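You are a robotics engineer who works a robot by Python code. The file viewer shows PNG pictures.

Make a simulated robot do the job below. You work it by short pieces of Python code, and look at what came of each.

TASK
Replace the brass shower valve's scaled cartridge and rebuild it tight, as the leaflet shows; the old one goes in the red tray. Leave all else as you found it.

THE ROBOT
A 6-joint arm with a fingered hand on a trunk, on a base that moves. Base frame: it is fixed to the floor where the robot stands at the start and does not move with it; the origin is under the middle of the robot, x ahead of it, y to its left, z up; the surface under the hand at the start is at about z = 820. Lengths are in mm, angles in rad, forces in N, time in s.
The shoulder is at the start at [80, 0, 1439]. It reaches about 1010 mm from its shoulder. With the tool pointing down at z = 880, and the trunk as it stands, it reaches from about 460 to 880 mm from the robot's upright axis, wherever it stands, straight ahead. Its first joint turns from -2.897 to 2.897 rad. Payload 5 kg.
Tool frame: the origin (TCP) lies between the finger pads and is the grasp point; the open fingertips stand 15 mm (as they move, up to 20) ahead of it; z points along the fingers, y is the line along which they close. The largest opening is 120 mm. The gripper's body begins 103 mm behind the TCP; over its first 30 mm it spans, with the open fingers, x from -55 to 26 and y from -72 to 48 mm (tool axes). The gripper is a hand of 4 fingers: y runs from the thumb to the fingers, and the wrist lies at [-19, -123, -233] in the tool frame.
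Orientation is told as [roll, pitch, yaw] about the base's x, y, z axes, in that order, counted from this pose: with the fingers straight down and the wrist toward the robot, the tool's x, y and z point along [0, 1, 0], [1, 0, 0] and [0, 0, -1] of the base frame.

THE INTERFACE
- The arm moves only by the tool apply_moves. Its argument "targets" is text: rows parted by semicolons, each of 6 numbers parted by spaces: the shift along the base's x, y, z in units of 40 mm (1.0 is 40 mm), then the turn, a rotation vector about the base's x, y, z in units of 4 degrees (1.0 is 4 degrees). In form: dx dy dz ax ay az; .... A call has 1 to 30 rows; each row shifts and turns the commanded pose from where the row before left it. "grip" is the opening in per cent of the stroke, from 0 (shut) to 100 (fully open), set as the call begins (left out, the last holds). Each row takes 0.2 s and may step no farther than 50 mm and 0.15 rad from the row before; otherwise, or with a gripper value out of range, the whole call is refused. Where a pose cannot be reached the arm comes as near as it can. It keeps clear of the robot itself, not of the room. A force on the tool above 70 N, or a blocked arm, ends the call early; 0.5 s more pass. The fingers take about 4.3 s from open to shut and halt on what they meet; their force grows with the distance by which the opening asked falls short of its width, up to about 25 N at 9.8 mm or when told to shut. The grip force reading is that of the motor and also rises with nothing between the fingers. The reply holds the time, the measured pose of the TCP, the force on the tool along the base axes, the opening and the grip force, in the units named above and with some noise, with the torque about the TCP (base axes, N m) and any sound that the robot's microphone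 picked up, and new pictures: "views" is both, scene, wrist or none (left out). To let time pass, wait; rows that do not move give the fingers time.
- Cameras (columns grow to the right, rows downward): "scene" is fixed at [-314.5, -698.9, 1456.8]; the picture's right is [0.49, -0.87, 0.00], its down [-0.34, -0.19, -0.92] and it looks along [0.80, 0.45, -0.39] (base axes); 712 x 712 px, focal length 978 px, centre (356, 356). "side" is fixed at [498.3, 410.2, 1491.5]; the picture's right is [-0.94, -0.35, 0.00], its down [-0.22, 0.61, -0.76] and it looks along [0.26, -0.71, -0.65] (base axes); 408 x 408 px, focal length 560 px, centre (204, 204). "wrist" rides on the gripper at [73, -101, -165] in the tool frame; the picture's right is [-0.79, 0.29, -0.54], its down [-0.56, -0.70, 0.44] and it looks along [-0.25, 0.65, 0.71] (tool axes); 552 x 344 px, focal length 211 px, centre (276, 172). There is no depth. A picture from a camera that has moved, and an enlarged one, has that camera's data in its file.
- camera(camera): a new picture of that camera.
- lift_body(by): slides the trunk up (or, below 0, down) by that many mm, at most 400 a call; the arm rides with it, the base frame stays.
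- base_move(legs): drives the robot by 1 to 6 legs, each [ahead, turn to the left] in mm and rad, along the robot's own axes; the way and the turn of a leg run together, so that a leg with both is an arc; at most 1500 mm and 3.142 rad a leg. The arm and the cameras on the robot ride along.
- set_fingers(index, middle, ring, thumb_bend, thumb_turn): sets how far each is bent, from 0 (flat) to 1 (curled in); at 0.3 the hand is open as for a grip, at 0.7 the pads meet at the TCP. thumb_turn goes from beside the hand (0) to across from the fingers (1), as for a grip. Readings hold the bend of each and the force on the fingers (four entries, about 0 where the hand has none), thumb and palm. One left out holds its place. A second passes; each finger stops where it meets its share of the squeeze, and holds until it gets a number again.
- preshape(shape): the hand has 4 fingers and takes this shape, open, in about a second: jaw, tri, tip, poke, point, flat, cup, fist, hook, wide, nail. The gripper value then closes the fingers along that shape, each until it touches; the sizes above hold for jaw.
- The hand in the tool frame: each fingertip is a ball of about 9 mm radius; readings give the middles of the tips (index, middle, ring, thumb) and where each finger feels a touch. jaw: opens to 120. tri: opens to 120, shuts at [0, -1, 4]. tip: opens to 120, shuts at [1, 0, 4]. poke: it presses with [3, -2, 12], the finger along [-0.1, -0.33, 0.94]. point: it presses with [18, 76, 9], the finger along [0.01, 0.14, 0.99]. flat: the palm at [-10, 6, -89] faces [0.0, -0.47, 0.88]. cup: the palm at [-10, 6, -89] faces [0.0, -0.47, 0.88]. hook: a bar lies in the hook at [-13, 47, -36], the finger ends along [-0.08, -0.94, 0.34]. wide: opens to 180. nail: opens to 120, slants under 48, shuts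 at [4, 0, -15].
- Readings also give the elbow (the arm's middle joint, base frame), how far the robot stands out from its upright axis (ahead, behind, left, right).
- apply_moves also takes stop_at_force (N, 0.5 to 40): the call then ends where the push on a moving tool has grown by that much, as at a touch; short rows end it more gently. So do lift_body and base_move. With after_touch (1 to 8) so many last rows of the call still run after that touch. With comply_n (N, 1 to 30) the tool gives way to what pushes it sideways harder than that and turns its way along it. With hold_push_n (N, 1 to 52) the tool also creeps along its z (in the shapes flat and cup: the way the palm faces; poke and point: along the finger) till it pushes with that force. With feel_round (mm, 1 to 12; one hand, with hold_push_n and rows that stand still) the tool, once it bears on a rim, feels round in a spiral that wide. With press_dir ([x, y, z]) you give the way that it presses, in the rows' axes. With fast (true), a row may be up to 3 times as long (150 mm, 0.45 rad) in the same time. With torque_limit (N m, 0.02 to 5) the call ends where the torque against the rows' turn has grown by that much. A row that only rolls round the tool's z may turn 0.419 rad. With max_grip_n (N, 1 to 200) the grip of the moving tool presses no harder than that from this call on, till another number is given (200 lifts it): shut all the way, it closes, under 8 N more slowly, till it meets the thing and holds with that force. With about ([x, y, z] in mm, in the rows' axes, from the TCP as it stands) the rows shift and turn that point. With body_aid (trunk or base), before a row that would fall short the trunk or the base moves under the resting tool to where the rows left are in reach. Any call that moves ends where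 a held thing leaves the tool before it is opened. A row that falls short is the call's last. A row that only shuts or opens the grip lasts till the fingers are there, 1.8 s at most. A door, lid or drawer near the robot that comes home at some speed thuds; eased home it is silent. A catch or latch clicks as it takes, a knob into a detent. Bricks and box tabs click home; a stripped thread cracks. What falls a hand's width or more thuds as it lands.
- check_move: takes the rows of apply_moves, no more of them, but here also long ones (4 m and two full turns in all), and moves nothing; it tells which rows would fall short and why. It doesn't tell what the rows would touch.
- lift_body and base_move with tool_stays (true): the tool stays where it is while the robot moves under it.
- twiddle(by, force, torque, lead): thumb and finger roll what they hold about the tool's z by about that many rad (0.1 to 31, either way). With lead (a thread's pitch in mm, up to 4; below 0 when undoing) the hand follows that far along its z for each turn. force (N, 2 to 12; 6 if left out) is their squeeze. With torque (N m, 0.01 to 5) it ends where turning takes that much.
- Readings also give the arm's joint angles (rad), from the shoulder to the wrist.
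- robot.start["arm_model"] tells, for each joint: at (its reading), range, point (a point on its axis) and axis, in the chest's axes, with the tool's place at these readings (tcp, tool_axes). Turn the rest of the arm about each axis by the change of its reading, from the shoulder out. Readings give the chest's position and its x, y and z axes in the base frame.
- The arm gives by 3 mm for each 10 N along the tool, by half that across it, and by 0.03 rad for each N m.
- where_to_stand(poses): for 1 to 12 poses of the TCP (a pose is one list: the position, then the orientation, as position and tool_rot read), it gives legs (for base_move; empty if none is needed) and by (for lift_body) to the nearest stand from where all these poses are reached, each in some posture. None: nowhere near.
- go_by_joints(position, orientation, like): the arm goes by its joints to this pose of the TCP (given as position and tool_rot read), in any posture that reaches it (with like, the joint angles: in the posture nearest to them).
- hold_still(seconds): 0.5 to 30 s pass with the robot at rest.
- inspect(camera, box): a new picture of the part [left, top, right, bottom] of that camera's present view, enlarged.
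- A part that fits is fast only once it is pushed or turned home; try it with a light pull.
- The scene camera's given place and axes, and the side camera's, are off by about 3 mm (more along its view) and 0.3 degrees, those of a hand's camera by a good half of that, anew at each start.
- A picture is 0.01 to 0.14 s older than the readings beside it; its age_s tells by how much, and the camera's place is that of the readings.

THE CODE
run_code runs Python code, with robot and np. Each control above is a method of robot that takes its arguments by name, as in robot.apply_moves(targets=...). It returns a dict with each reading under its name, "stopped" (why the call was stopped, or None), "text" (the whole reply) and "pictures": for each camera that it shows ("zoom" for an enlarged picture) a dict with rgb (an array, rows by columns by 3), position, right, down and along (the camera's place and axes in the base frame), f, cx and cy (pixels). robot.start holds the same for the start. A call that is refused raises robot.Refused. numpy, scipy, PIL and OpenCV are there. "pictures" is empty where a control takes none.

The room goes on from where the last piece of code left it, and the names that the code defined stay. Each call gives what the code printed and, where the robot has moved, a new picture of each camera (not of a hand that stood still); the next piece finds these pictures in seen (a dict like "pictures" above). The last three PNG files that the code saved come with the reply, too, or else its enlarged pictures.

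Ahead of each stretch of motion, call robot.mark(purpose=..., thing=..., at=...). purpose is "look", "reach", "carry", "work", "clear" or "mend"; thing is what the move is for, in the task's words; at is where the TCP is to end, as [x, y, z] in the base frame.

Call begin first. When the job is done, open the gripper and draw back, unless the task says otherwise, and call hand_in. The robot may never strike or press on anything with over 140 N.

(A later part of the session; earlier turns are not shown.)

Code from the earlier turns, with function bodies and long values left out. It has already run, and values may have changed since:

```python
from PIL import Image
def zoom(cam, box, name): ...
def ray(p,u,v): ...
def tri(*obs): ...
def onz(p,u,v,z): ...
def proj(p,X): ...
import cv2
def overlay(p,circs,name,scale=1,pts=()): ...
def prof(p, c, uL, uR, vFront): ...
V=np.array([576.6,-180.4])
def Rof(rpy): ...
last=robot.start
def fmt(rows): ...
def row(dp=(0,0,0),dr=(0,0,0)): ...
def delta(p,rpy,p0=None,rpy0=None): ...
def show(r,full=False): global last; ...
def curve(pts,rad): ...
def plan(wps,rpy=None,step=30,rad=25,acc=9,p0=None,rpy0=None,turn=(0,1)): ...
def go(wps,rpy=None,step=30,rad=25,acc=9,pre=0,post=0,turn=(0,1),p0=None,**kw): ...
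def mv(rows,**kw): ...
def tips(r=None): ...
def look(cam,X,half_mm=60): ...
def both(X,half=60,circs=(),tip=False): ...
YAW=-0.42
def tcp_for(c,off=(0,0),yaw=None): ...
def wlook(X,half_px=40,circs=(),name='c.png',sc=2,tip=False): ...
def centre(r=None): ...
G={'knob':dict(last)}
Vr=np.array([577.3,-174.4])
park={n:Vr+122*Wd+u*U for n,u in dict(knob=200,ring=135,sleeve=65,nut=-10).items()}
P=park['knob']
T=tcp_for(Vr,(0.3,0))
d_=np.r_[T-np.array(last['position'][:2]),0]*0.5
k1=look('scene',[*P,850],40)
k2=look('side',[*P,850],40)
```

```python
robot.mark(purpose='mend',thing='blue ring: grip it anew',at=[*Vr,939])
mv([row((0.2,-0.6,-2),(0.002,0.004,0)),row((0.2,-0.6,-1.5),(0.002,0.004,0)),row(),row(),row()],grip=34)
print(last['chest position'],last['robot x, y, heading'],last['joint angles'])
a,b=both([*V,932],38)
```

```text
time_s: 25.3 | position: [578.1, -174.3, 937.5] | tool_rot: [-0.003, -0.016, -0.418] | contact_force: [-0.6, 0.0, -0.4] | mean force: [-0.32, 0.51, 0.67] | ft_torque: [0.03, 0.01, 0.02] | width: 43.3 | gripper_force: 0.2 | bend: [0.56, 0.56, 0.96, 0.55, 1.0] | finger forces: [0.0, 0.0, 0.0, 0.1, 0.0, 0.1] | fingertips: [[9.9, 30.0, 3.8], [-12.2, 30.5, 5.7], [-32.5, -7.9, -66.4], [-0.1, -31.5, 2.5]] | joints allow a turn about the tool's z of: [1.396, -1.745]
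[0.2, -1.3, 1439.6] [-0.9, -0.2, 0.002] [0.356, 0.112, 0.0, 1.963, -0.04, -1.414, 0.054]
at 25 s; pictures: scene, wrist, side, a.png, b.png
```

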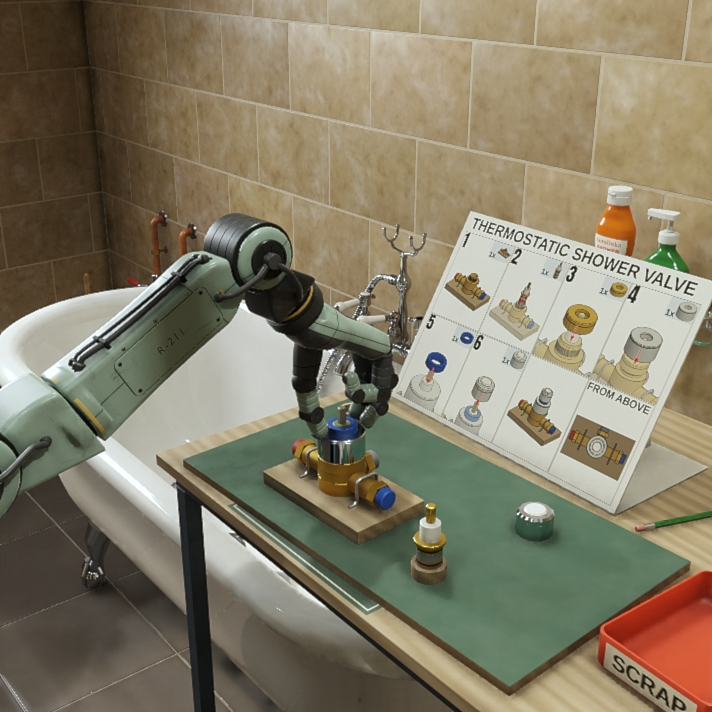

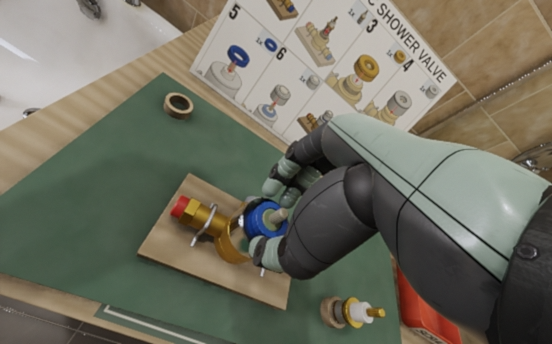

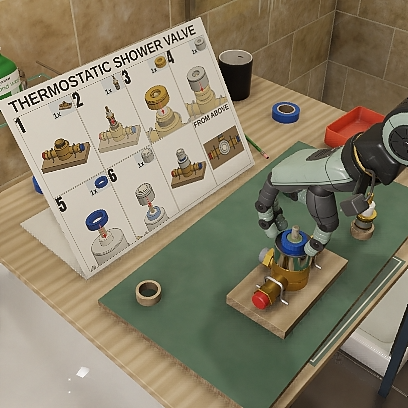

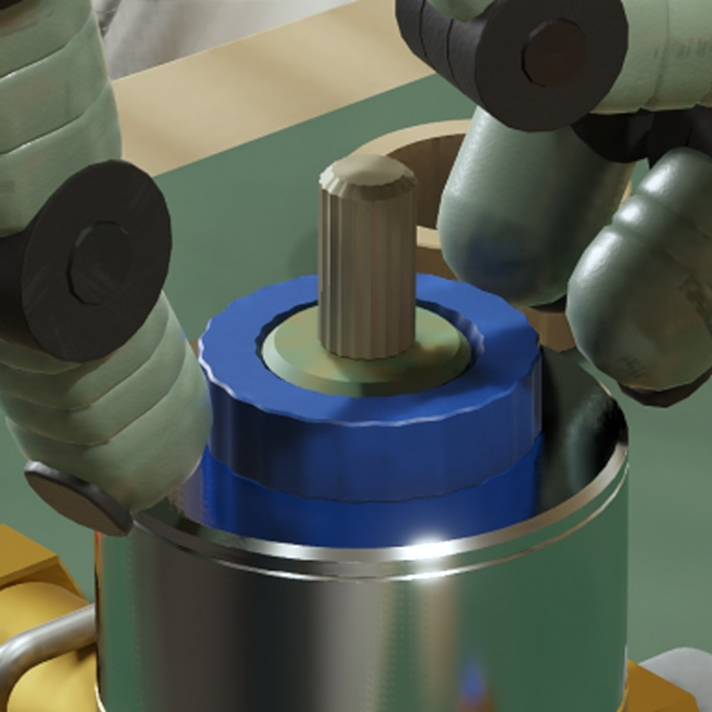

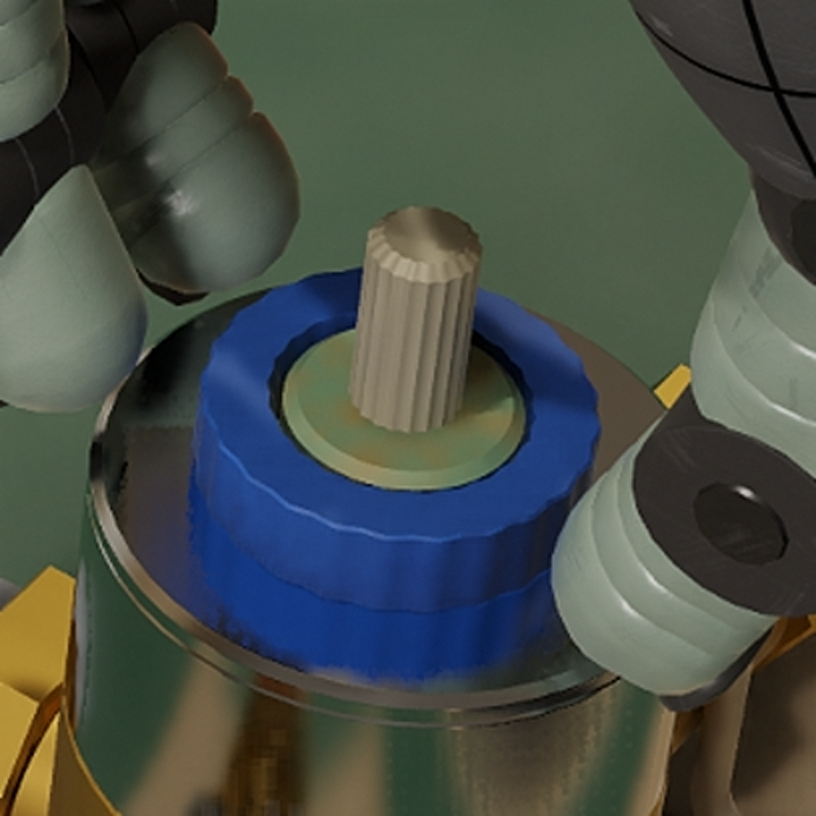

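```python
LOG=[]
_show=show
def show(r,full=False):
    LOG.append((r['time_s'],r['position'],r['chest position'],r['chest axes']))
    _show(r,full);print('   chest',r['chest position'],r['chest axes'][0][1],r['chest axes'][2][:2]);return r
mv([row((-0.5,0,1.2))]+[row()]*5,grip=0,max_grip_n=6)
a,b=both([*V,932],38)
```

```text
time_s: 27.0 | position: [577.2, -174.7, 938.1] | tool_rot: [-0.003, -0.016, -0.418] | contact_force: [-1.3, 0.0, 0.9] | mean force: [-0.69, 0.69, 0.67] | ft_torque: [0.03, 0.0, 0.01] | width: 31.6 | gripper_force: 6.0 | bend: [0.61, 0.6, 1.0, 0.59, 1.0] | finger forces: [1.7, 1.0, 0.0, 0.0, 4.0, 0.0] | fingertips: [[10.7, 22.6, 5.4], [-11.5, 25.1, 2.9], [-33.0, -7.8, -73.5], [-0.3, -25.0, 2.8]] | touch: [[7.9, 15.9, 6.0], [-8.4, 16.8, 6.0], -, [-0.4, -20.9, 8.2]] | joints allow a turn about the tool's z of: [1.396, -1.745]
   chest [0.1, -1.3, 1439.6] 0.0 [-0.0002, 0.0001]
at 27 s; pictures: scene, wrist, side, a.png, b.png
```

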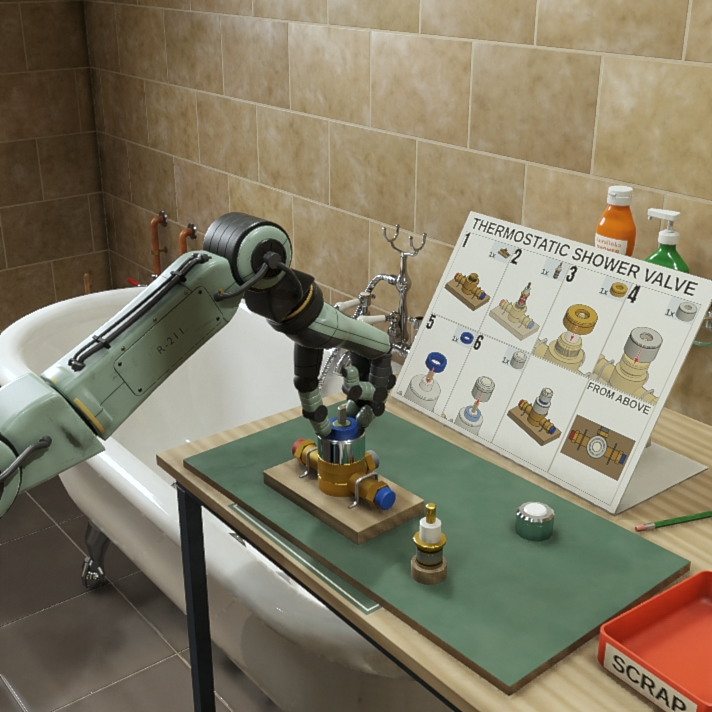

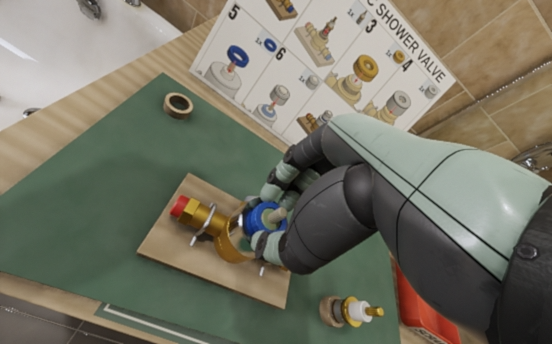

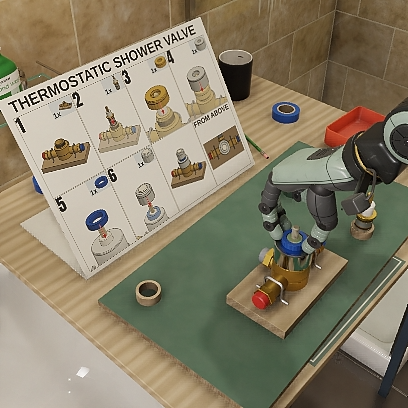

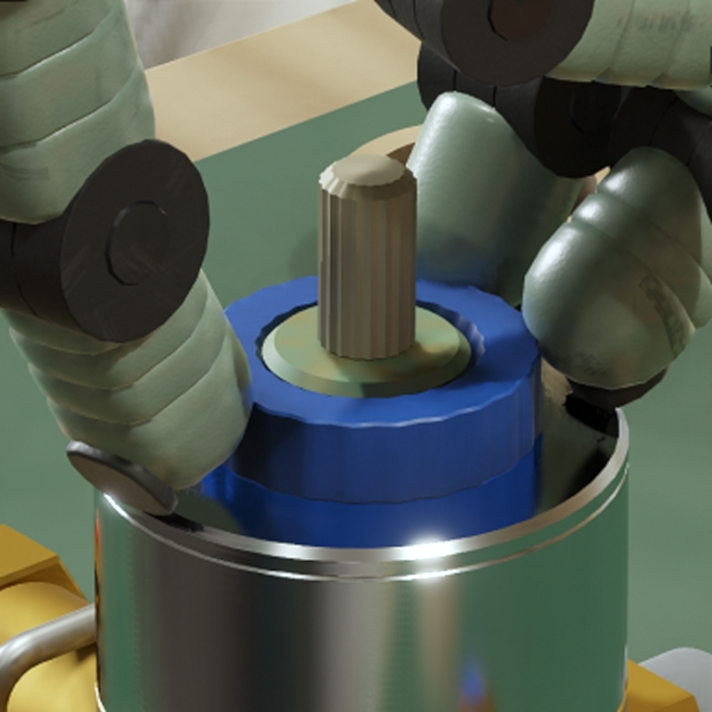

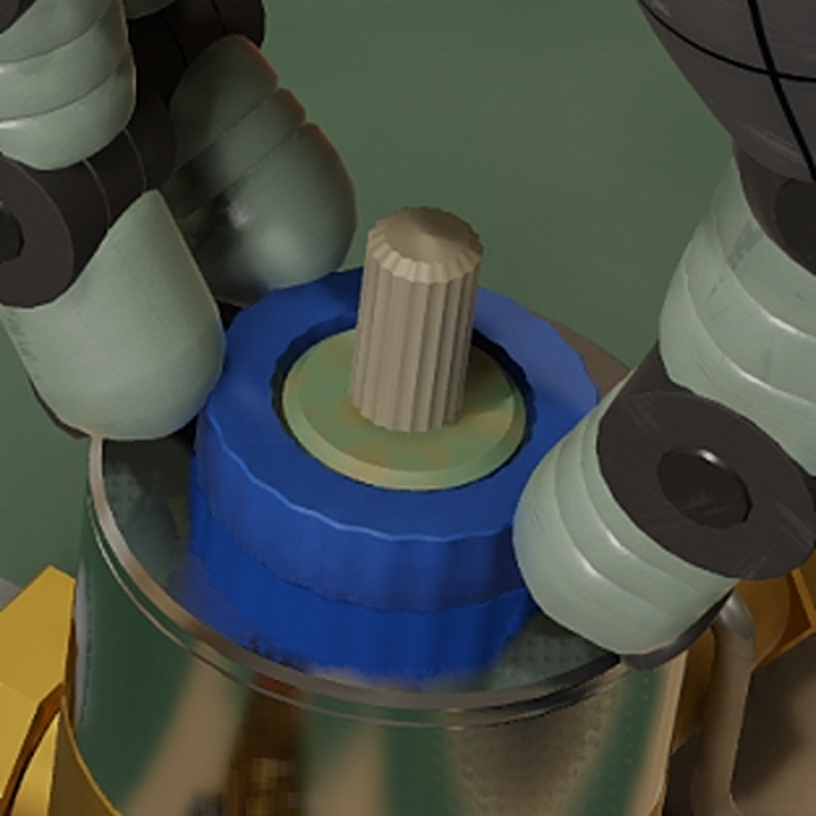

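```python
G['ring']=dict(last)
robot.mark(purpose='work',thing='blue ring: lift it off',at=[*Vr,975])
mv([row((0,0,z)) for z in (2,4,6,8,8,6,3)])
a,b=both([*V,955],48)
```

```text
time_s: 28.2 | position: [578.0, -175.0, 962.1] | tool_rot: [-0.003, -0.018, -0.418] | contact_force: [-0.8, -0.2, 0.0] | ft_torque: [-0.04, 0.0, 0.01] | width: 20.3 | gripper_force: 0.0 | bend: [0.63, 0.62, 0.97, 0.63, 1.0] | finger forces: [0.0, 0.0, 0.0, 0.0, 0.1, 0.0] | fingertips: [[11.2, 17.5, 5.4], [-10.7, 20.6, 5.5], [-33.2, -7.8, -67.6], [-0.1, -19.3, 2.8]] | joints allow a turn about the tool's z of: [1.396, -1.571] | stopped in row 5: the held thing left the tool; the commanded pose is now the measured one
   chest [0.2, -1.4, 1439.6] 0.0 [-0.0001, 0.0]
at 29 s; pictures: scene, wrist, side, a.png, b.png
```

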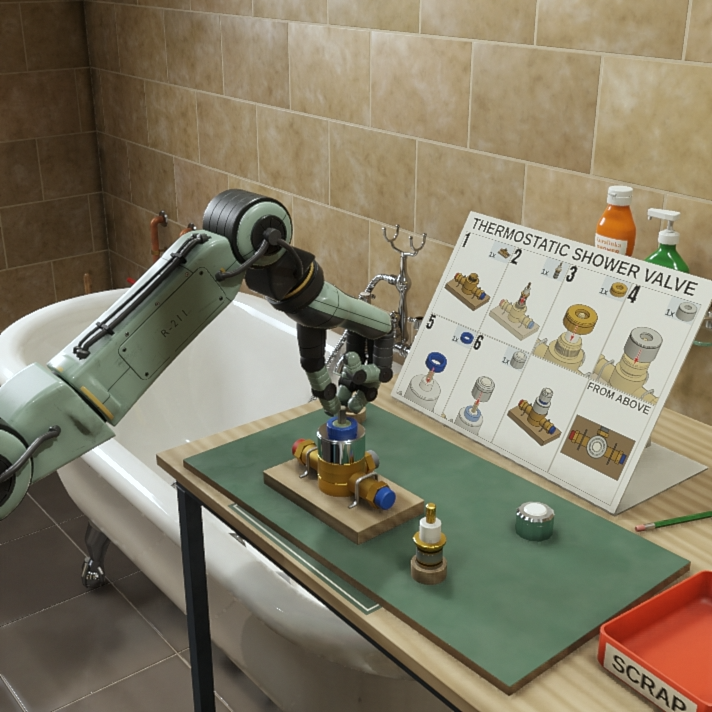

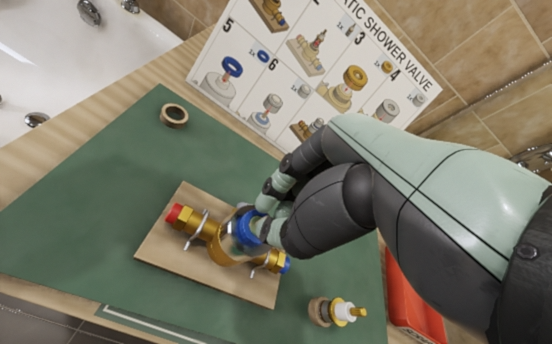

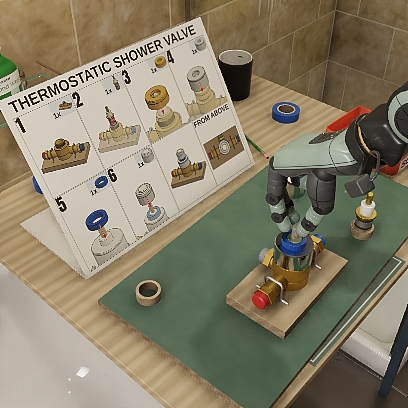

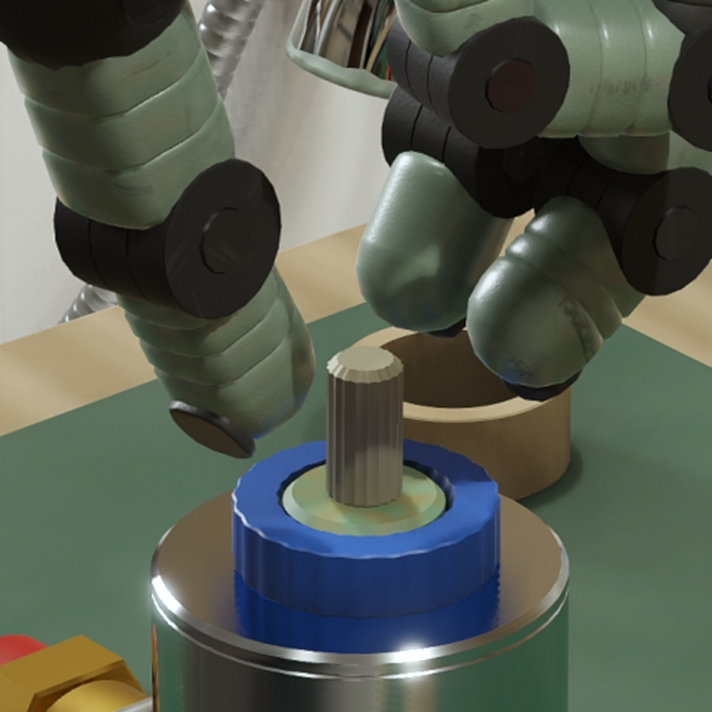

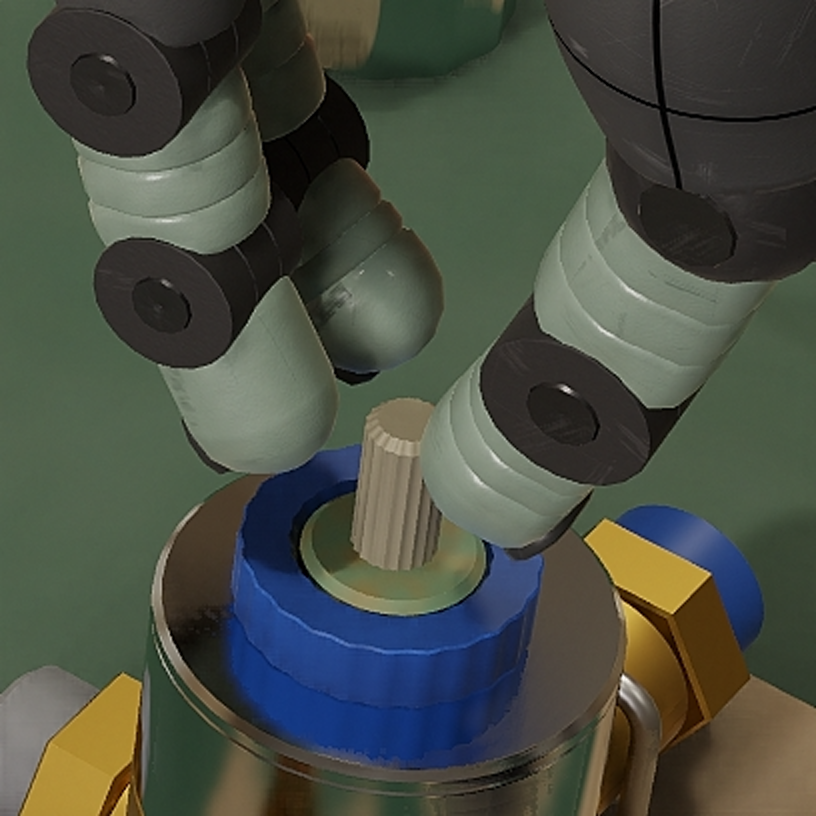

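```python
T=tcp_for(Vr,(3,0))
robot.mark(purpose='mend',thing='blue ring: take it with the nail pinch',at=[*T,930])
go([[*T,972]],[0,0,YAW])
show(robot.preshape(shape='nail'))
go([[*T,958]],[0,0,YAW],pre=11,grip=38)
a,b=both([*V,965],60,tip=True)
```

```text
time_s: 29.7 | position: [576.1, -177.4, 971.5] | tool_rot: [-0.001, 0.0, -0.417] | contact_force: [0.6, -0.7, -0.2] | ft_torque: [0.0, -0.01, -0.01] | width: 0.0 | gripper_force: 2.7 | bend: [0.7, 0.71, 0.98, 0.7, 1.0] | finger forces: [0.0, 0.1, 0.0, 0.1, 0.1, 0.0] | fingertips: [[11.1, 5.9, 4.7], [-12.0, 6.0, 4.1], [-32.9, -7.5, -72.3], [0.1, -7.3, 3.4]] | joints allow a turn about the tool's z of: [1.222, -1.571]
   chest [0.5, -1.4, 1439.6] 0.0 [0.0001, 0.0]
time_s: 30.6 | position: [576.0, -177.3, 971.3] | tool_rot: [-0.001, 0.0, -0.417] | contact_force: [0.0, 0.3, -0.3] | ft_torque: [-0.01, -0.02, 0.01] | width: 109.6 | gripper_force: 0.1 | bend: [0.32, 0.92, 0.95, 0.32, 0.97] | finger forces: [0.1, 0.0, 0.1, 0.0, 0.1, 0.0] | fingertips: [[2.0, 66.3, 3.7], [-12.0, -4.7, -54.6], [-32.7, -8.1, -65.9], [0.2, -66.1, 4.0]]
   chest [0.3, -1.5, 1439.6] 0.0 [0.0, 0.0]
time_s: 35.6 | position: [575.7, -177.9, 959.0] | tool_rot: [-0.001, 0.0, -0.417] | contact_force: [-0.5, -0.2, -0.5] | ft_torque: [-0.03, 0.02, -0.04] | width: 45.7 | gripper_force: 0.1 | bend: [0.65, 0.93, 0.95, 0.44, 1.0] | finger forces: [0.0, 0.0, 0.0, 0.0, 0.0, 0.0] | fingertips: [[2.9, 32.8, -14.6], [-11.9, -4.4, -55.1], [-33.1, -7.9, -65.7], [2.1, -32.6, -17.0]] | joints allow a turn about the tool's z of: [1.222, -1.571]
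   chest [0.3, -1.5, 1439.6] 0.0 [0.0, 0.0]
at 36 s; pictures: scene, wrist, side, a.png, b.png
```

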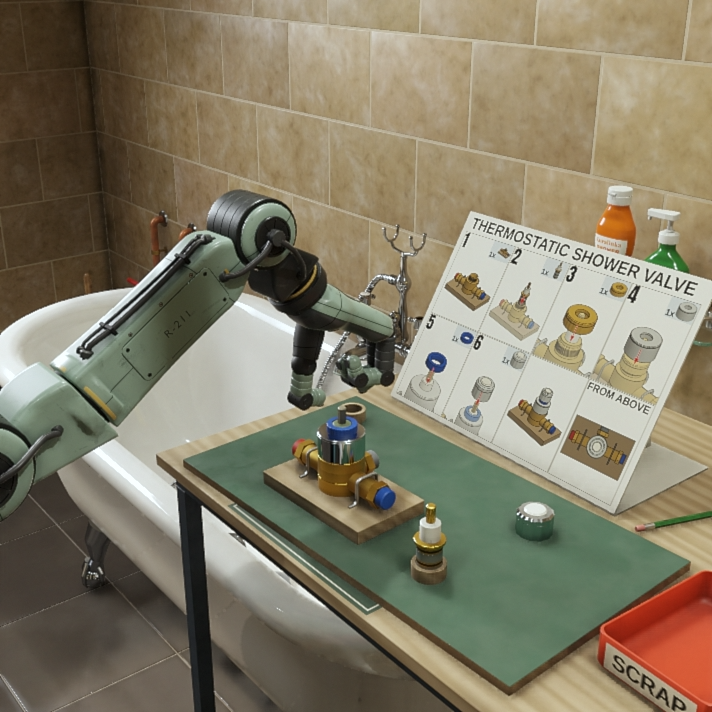

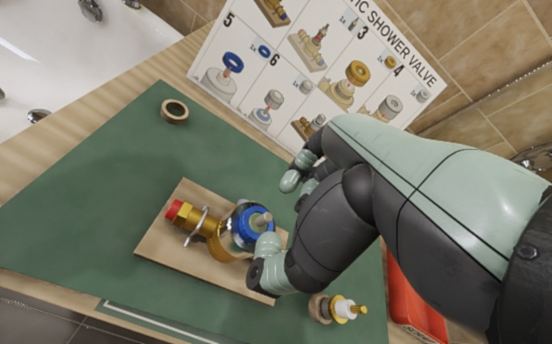

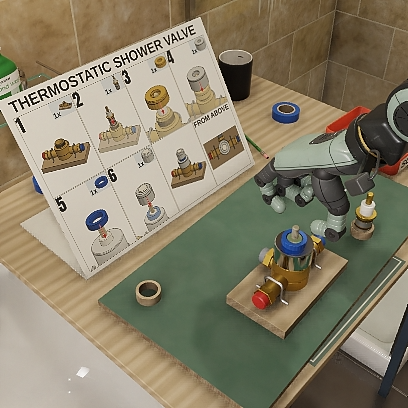

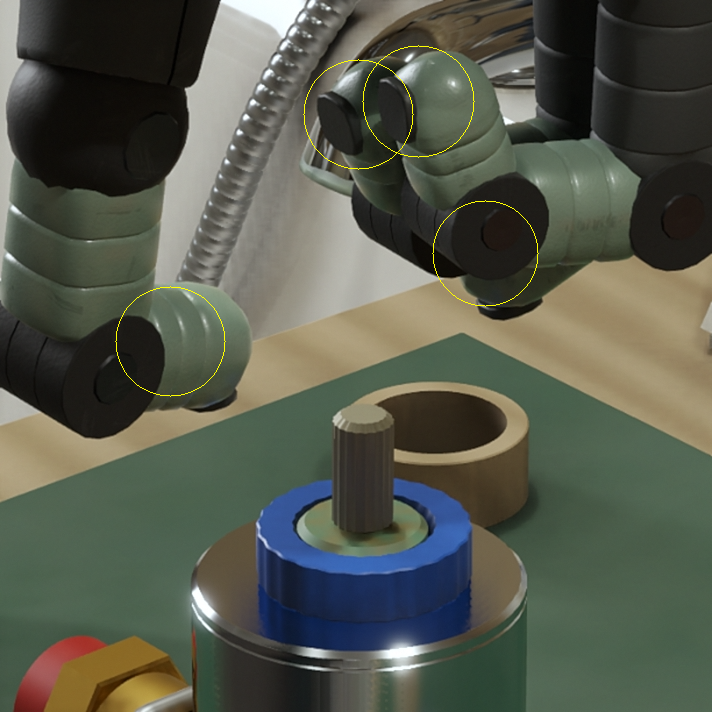

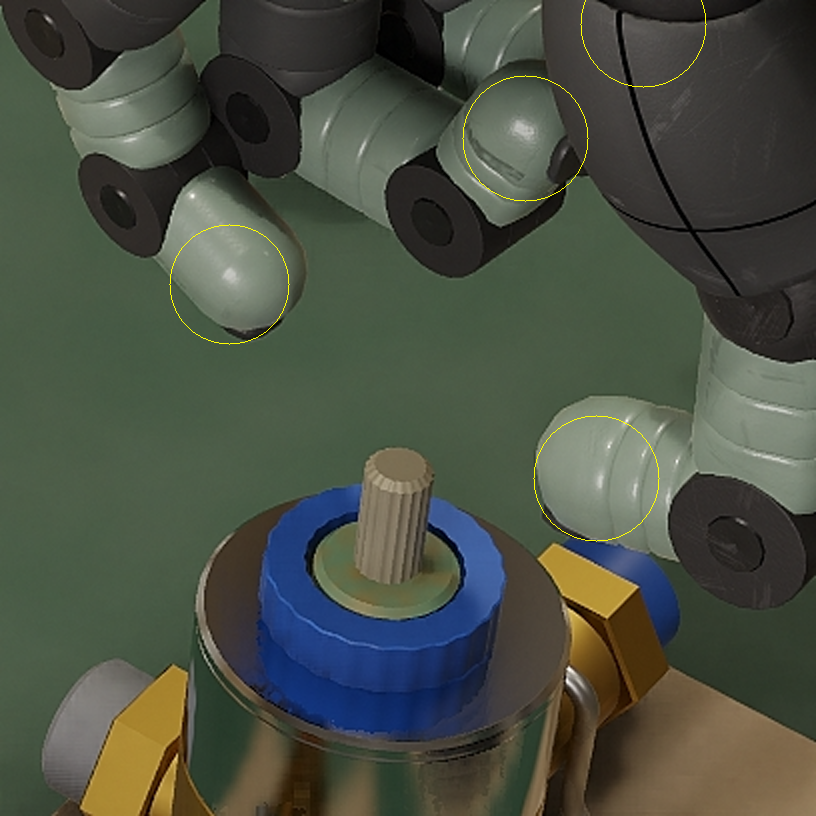

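```python
T=tcp_for(Vr,(3.5,0))
robot.mark(purpose='mend',thing='blue ring: take it with the nail pinch',at=[*T,919])
go([[*T,931]],[0,0,YAW],grip=35)
mv([row((0,0,-3))]*2+[row((0,0,-1.5))]*7,stop_at_force=2.5)
a,b=both([*V,938],45)
```

```text
time_s: 36.7 | position: [576.2, -177.7, 931.4] | tool_rot: [-0.001, 0.001, -0.427] | contact_force: [-0.1, 0.3, -0.3] | ft_torque: [0.0, 0.01, -0.03] | width: 42.6 | gripper_force: 0.1 | bend: [0.66, 0.93, 0.95, 0.48, 1.0] | finger forces: [0.1, 0.0, 0.0, 0.0, 0.0, 0.1] | fingertips: [[3.0, 29.8, -14.8], [-11.9, -4.4, -55.1], [-33.1, -7.9, -65.7], [1.9, -30.1, -16.9]] | joints allow a turn about the tool's z of: [1.396, -1.745]
   chest [0.3, -1.5, 1439.6] 0.0 [0.0, 0.0]
time_s: 39.0 | position: [576.1, -176.7, 918.6] | tool_rot: [0.001, -0.001, -0.428] | contact_force: [0.4, -0.4, 1.2] | ft_torque: [0.03, -0.05, -0.03] | width: 41.8 | gripper_force: 0.1 | bend: [0.67, 0.93, 0.95, 0.48, 1.0] | finger forces: [1.8, 0.3, 0.0, 0.0, 0.0, 0.0] | fingertips: [[3.0, 29.8, -14.8], [-12.1, -4.3, -54.8], [-33.1, -7.9, -65.7], [1.9, -30.1, -16.9]] | touch: [[6.8, 25.7, -4.2], [-3.4, 1.6, -34.6], -, -] | joints allow a turn about the tool's z of: [1.396, -1.745] | stopped in row 9: the force on the tool changed by as much as was asked; the commanded pose now lies on the row's line, as far along as the tool got
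   chest [0.1, -1.5, 1439.6] 0.0 [-0.0002, 0.0]
at 39 s; pictures: scene, wrist, side, a.png, b.png
```

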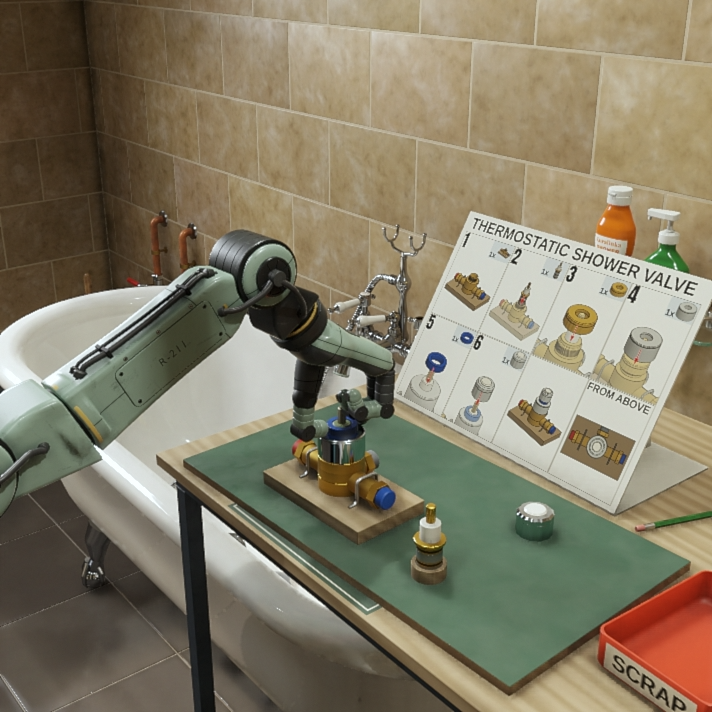

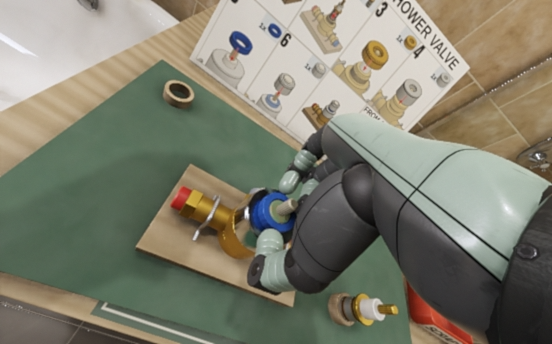

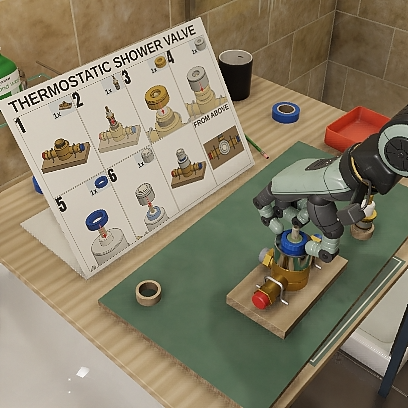

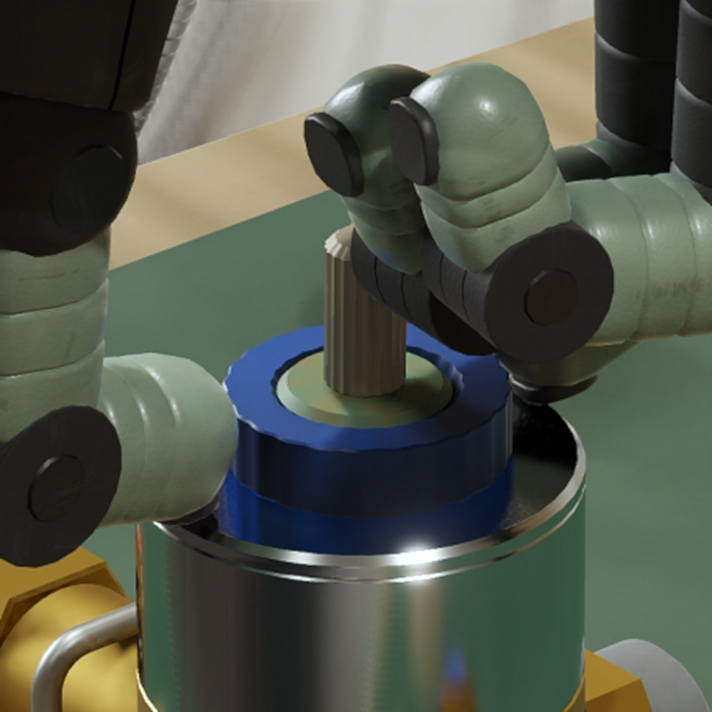

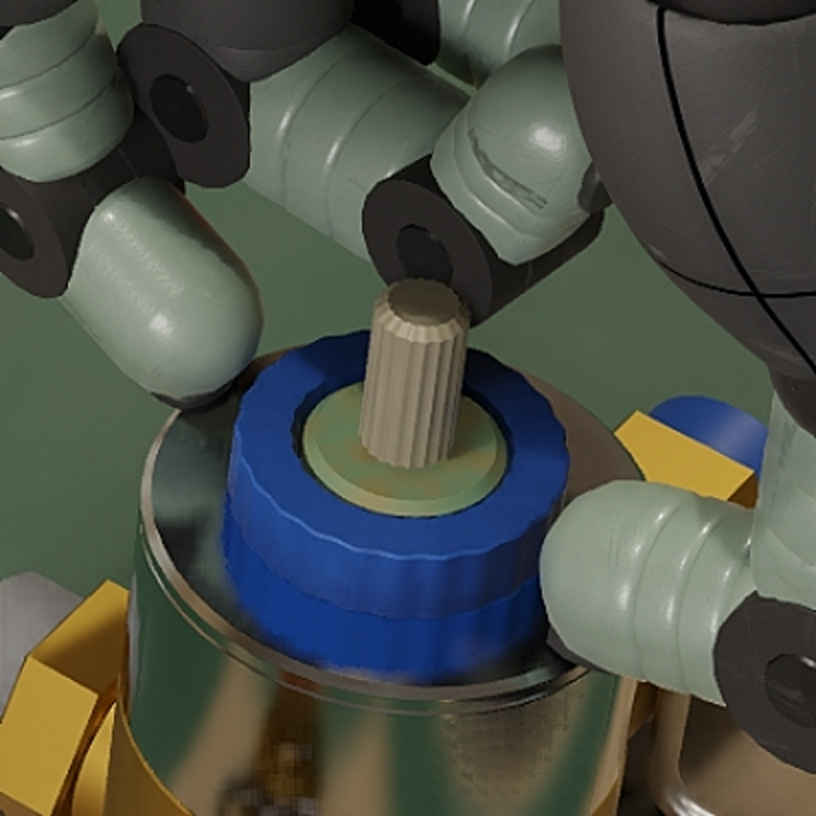

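```python
xt=Rof([0,0,YAW])[:,0]
mv([row((0,0,-0.5),-0.012*xt),row((0,0,-0.3),-0.008*xt)]+[row()]*4,grip=0,max_grip_n=8,hold_push_n=3)
a,b=both([*V,938],45)
w=wlook([*Vr,930],45)
```

```text
time_s: 40.7 | position: [576.4, -177.9, 918.3] | tool_rot: [0.002, -0.014, -0.427] | contact_force: [1.1, 0.8, 3.5] | mean force: [0.35, -0.86, 2.51] | ft_torque: [0.04, -0.01, -0.02] | width: 31.1 | gripper_force: 8.3 | bend: [0.71, 0.99, 1.0, 0.48, 1.0] | finger forces: [7.7, 0.1, 0.0, 0.0, 5.9, 0.1] | fingertips: [[4.2, 24.3, -14.7], [-10.6, -5.0, -65.8], [-33.5, -6.1, -74.9], [2.5, -25.7, -17.4]] | touch: [[5.6, 17.7, -12.4], -, -, [3.0, -18.0, -14.6]] | joints allow a turn about the tool's z of: [1.571, -1.92]
   chest [0.1, -1.4, 1439.6] 0.0 [-0.0002, 0.0]
at 41 s; pictures: scene, wrist, side, a.png, b.png, c.png
```

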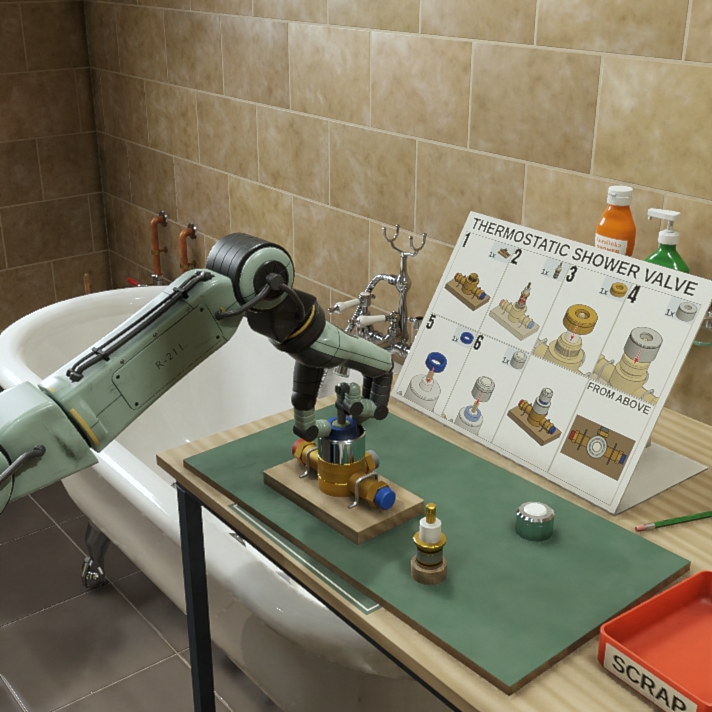

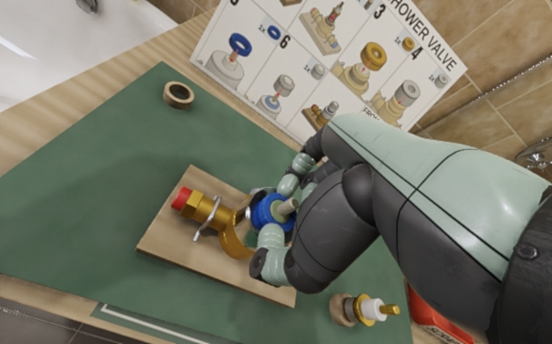

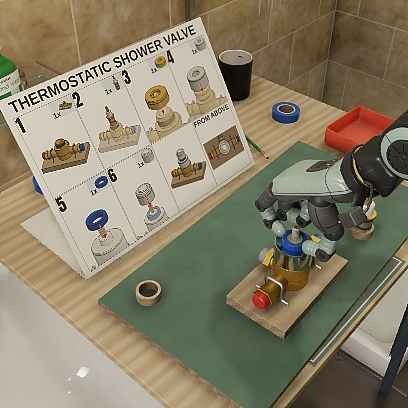

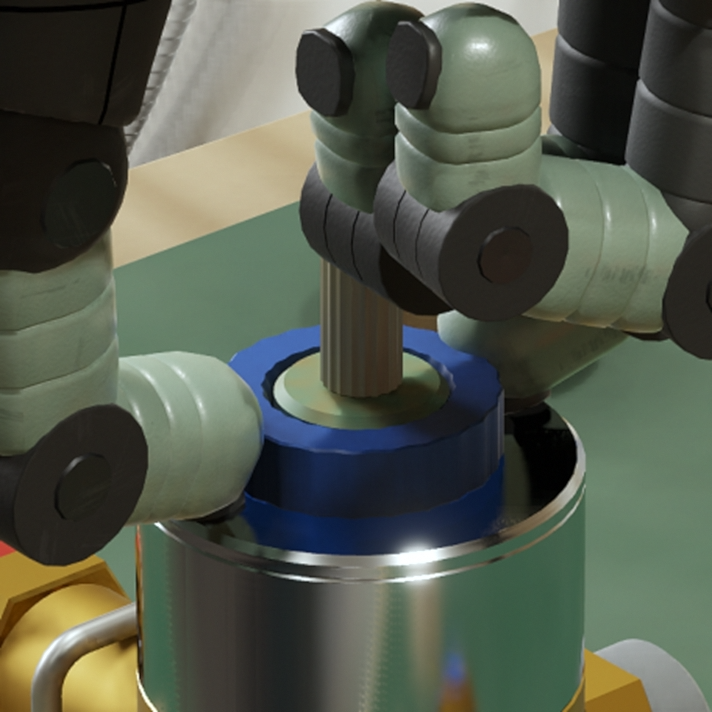

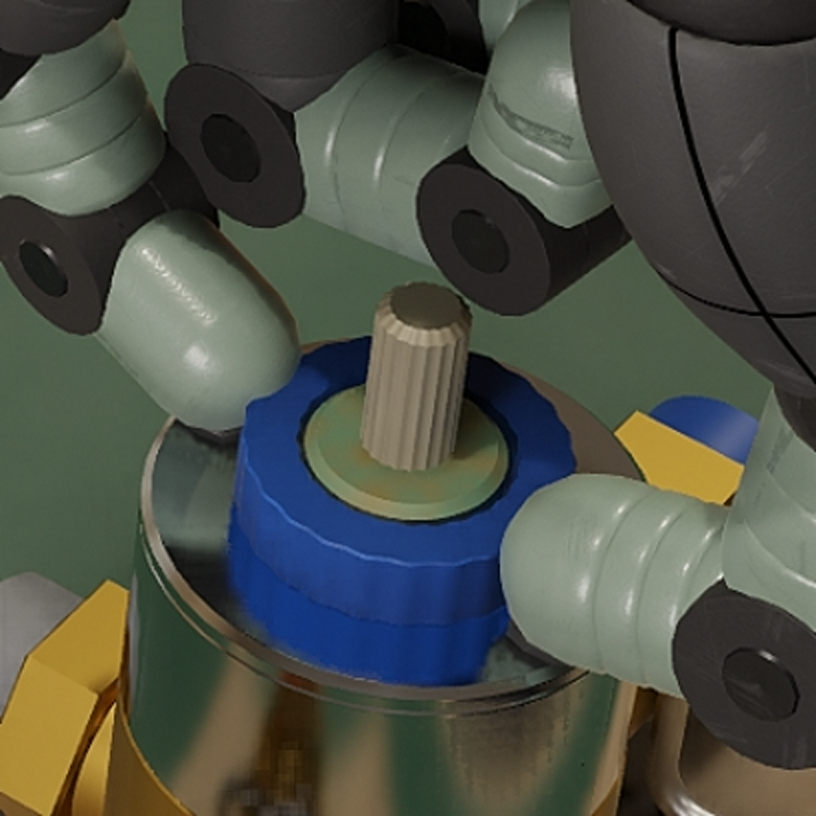

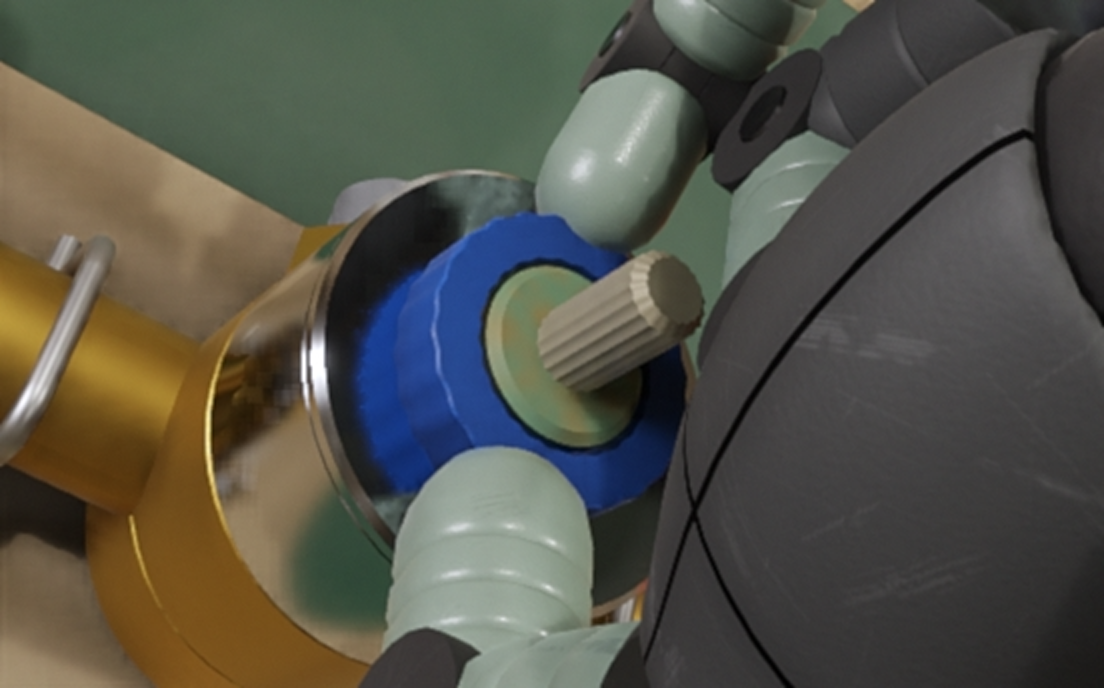

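```python
G['ring']=dict(last)
robot.mark(purpose='work',thing='blue ring: lift it off',at=[576.4,-177.9,958])
mv([row((0,0,z)) for z in (1.5,2,2.5,3,4,6,8,8,5)])
a,b=both([*V,960],50)
w=wlook([*Vr,965],45)
```

```text
time_s: 42.9 | position: [576.5, -176.9, 956.9] | tool_rot: [0.002, -0.014, -0.427] | contact_force: [0.2, 0.3, -0.2] | ft_torque: [0.04, -0.02, 0.04] | width: 30.2 | gripper_force: 3.8 | bend: [0.71, 0.98, 1.0, 0.48, 1.0] | finger forces: [3.2, 0.1, 0.0, 0.0, 3.5, 0.0] | fingertips: [[4.2, 24.3, -14.7], [-10.9, -3.1, -65.4], [-33.1, -6.3, -75.2], [2.5, -25.7, -17.4]] | touch: [[2.9, 17.2, -12.7], -, -, [0.1, -19.2, -8.7]] | joints allow a turn about the tool's z of: [1.396, -1.571]
   chest [0.4, -1.5, 1439.6] 0.0 [0.0001, 0.0]
at 43 s; pictures: scene, wrist, side, a.png, b.png, c.png
```

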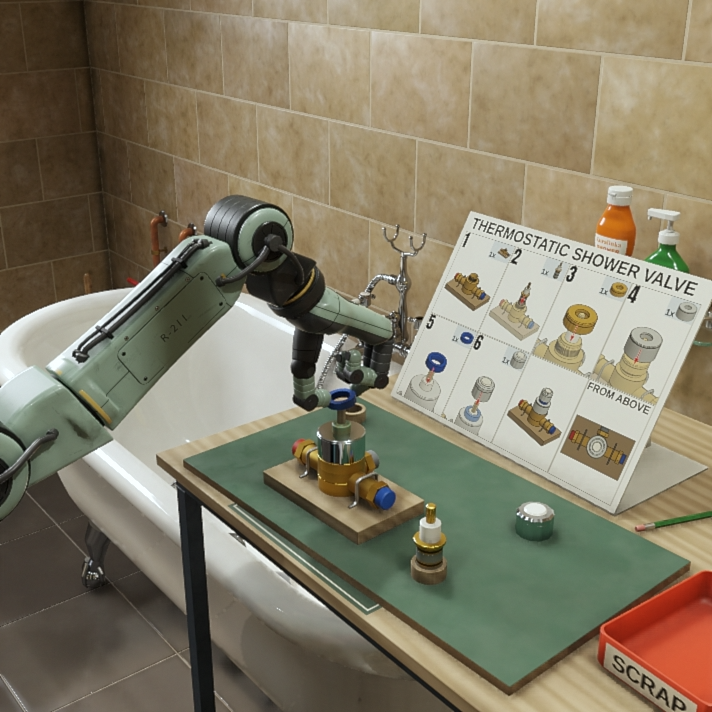

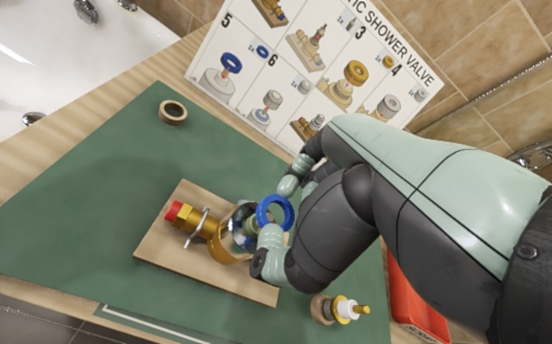

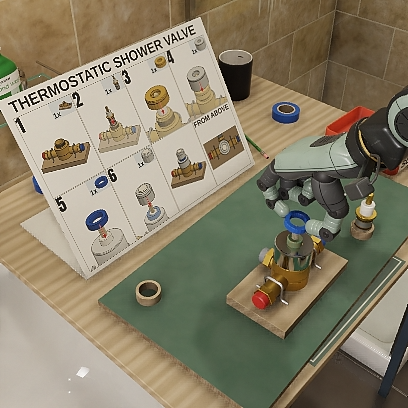

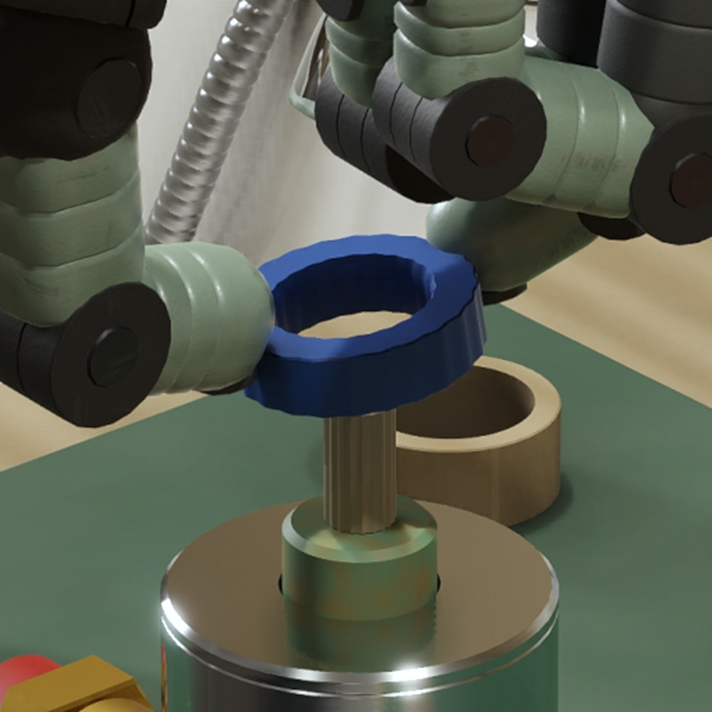

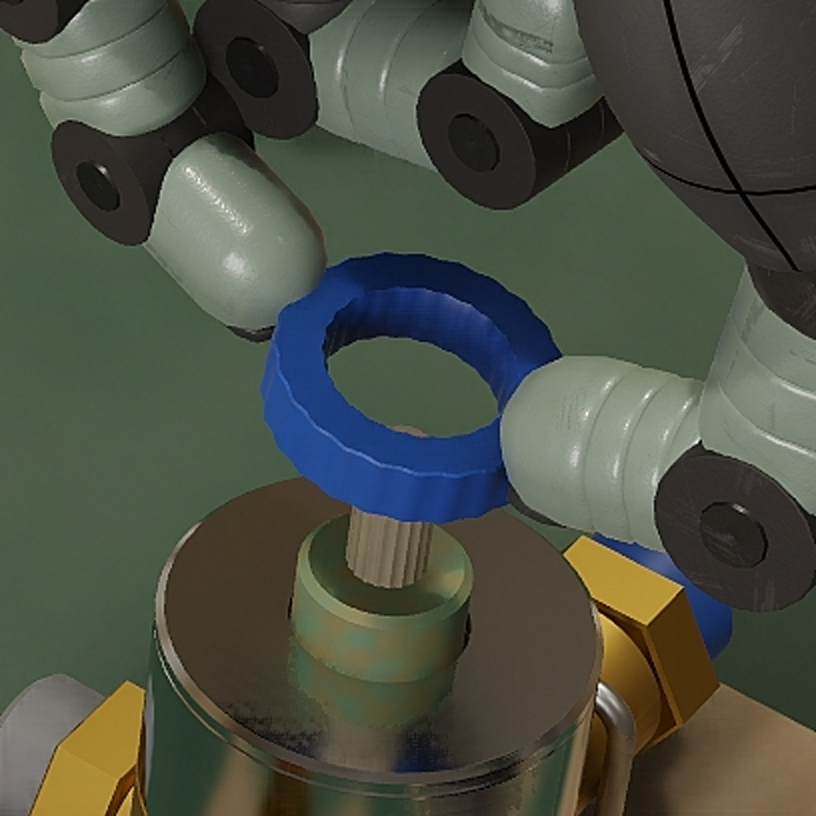

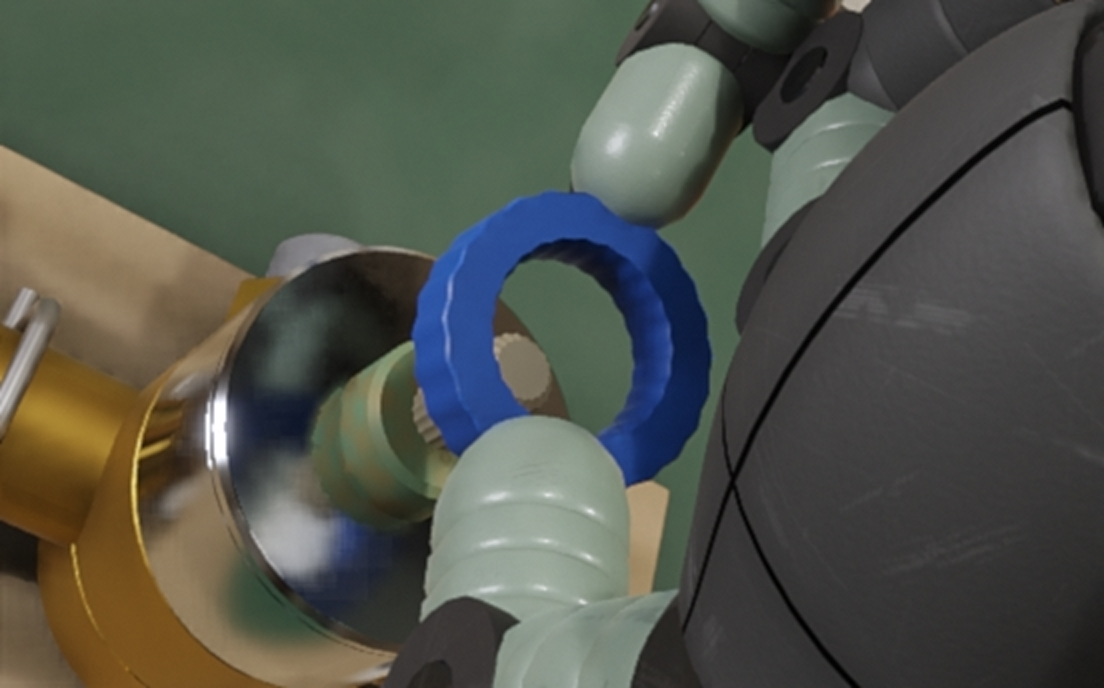

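```python
P=park['ring']
robot.mark(purpose='carry',thing='blue ring, to the mat',at=[*P,828])
go([[576.5,-177,975],[*P,965],[*P,836]],None,step=30,rad=[12,80],acc=6)
if not last['stopped']:
    mv([row((0,0,-2))]*7,stop_at_force=2)
a,b=both([P[0],P[1]-2,845],55)
```

```text
time_s: 46.4 | position: [644.7, -343.0, 836.4] | tool_rot: [0.002, -0.014, -0.427] | contact_force: [-0.3, 0.8, -0.6] | ft_torque: [0.0, 0.02, 0.0] | width: 29.5 | gripper_force: 3.8 | bend: [0.71, 0.99, 1.0, 0.48, 1.0] | finger forces: [2.8, 0.0, 0.0, 0.0, 3.1, 0.0] | fingertips: [[2.5, 24.2, -14.2], [-11.3, -4.1, -66.1], [-33.1, -6.3, -75.2], [3.1, -25.4, -16.4]] | touch: [[3.5, 16.9, -12.8], -, -, [0.6, -18.4, -7.8]] | joints allow a turn about the tool's z of: [1.571, -1.047]
   chest [0.4, -1.6, 1439.6] 0.0 [0.0001, -0.0001]
time_s: 47.8 | position: [644.6, -344.1, 831.5] | tool_rot: [0.002, -0.014, -0.427] | contact_force: [0.5, 0.0, 0.6] | ft_torque: [0.0, 0.0, -0.01] | width: 29.6 | gripper_force: 5.2 | bend: [0.71, 0.99, 1.0, 0.48, 1.0] | finger forces: [5.4, 0.0, 0.0, 0.1, 5.3, 0.1] | fingertips: [[4.2, 24.4, -14.7], [-11.3, -4.1, -66.1], [-33.1, -6.3, -75.2], [3.1, -24.7, -16.3]] | touch: [[1.5, 16.7, -10.5], -, -, [1.3, -18.5, -8.8]] | joints allow a turn about the tool's z of: [1.571, -1.047] | stopped in row 5: the force on the tool changed by as much as was asked; the commanded pose now lies on the row's line, as far along as the tool got
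   chest [0.1, -1.4, 1439.6] 0.0 [-0.0002, 0.0]
at 48 s; pictures: scene, wrist, side, a.png, b.png
```

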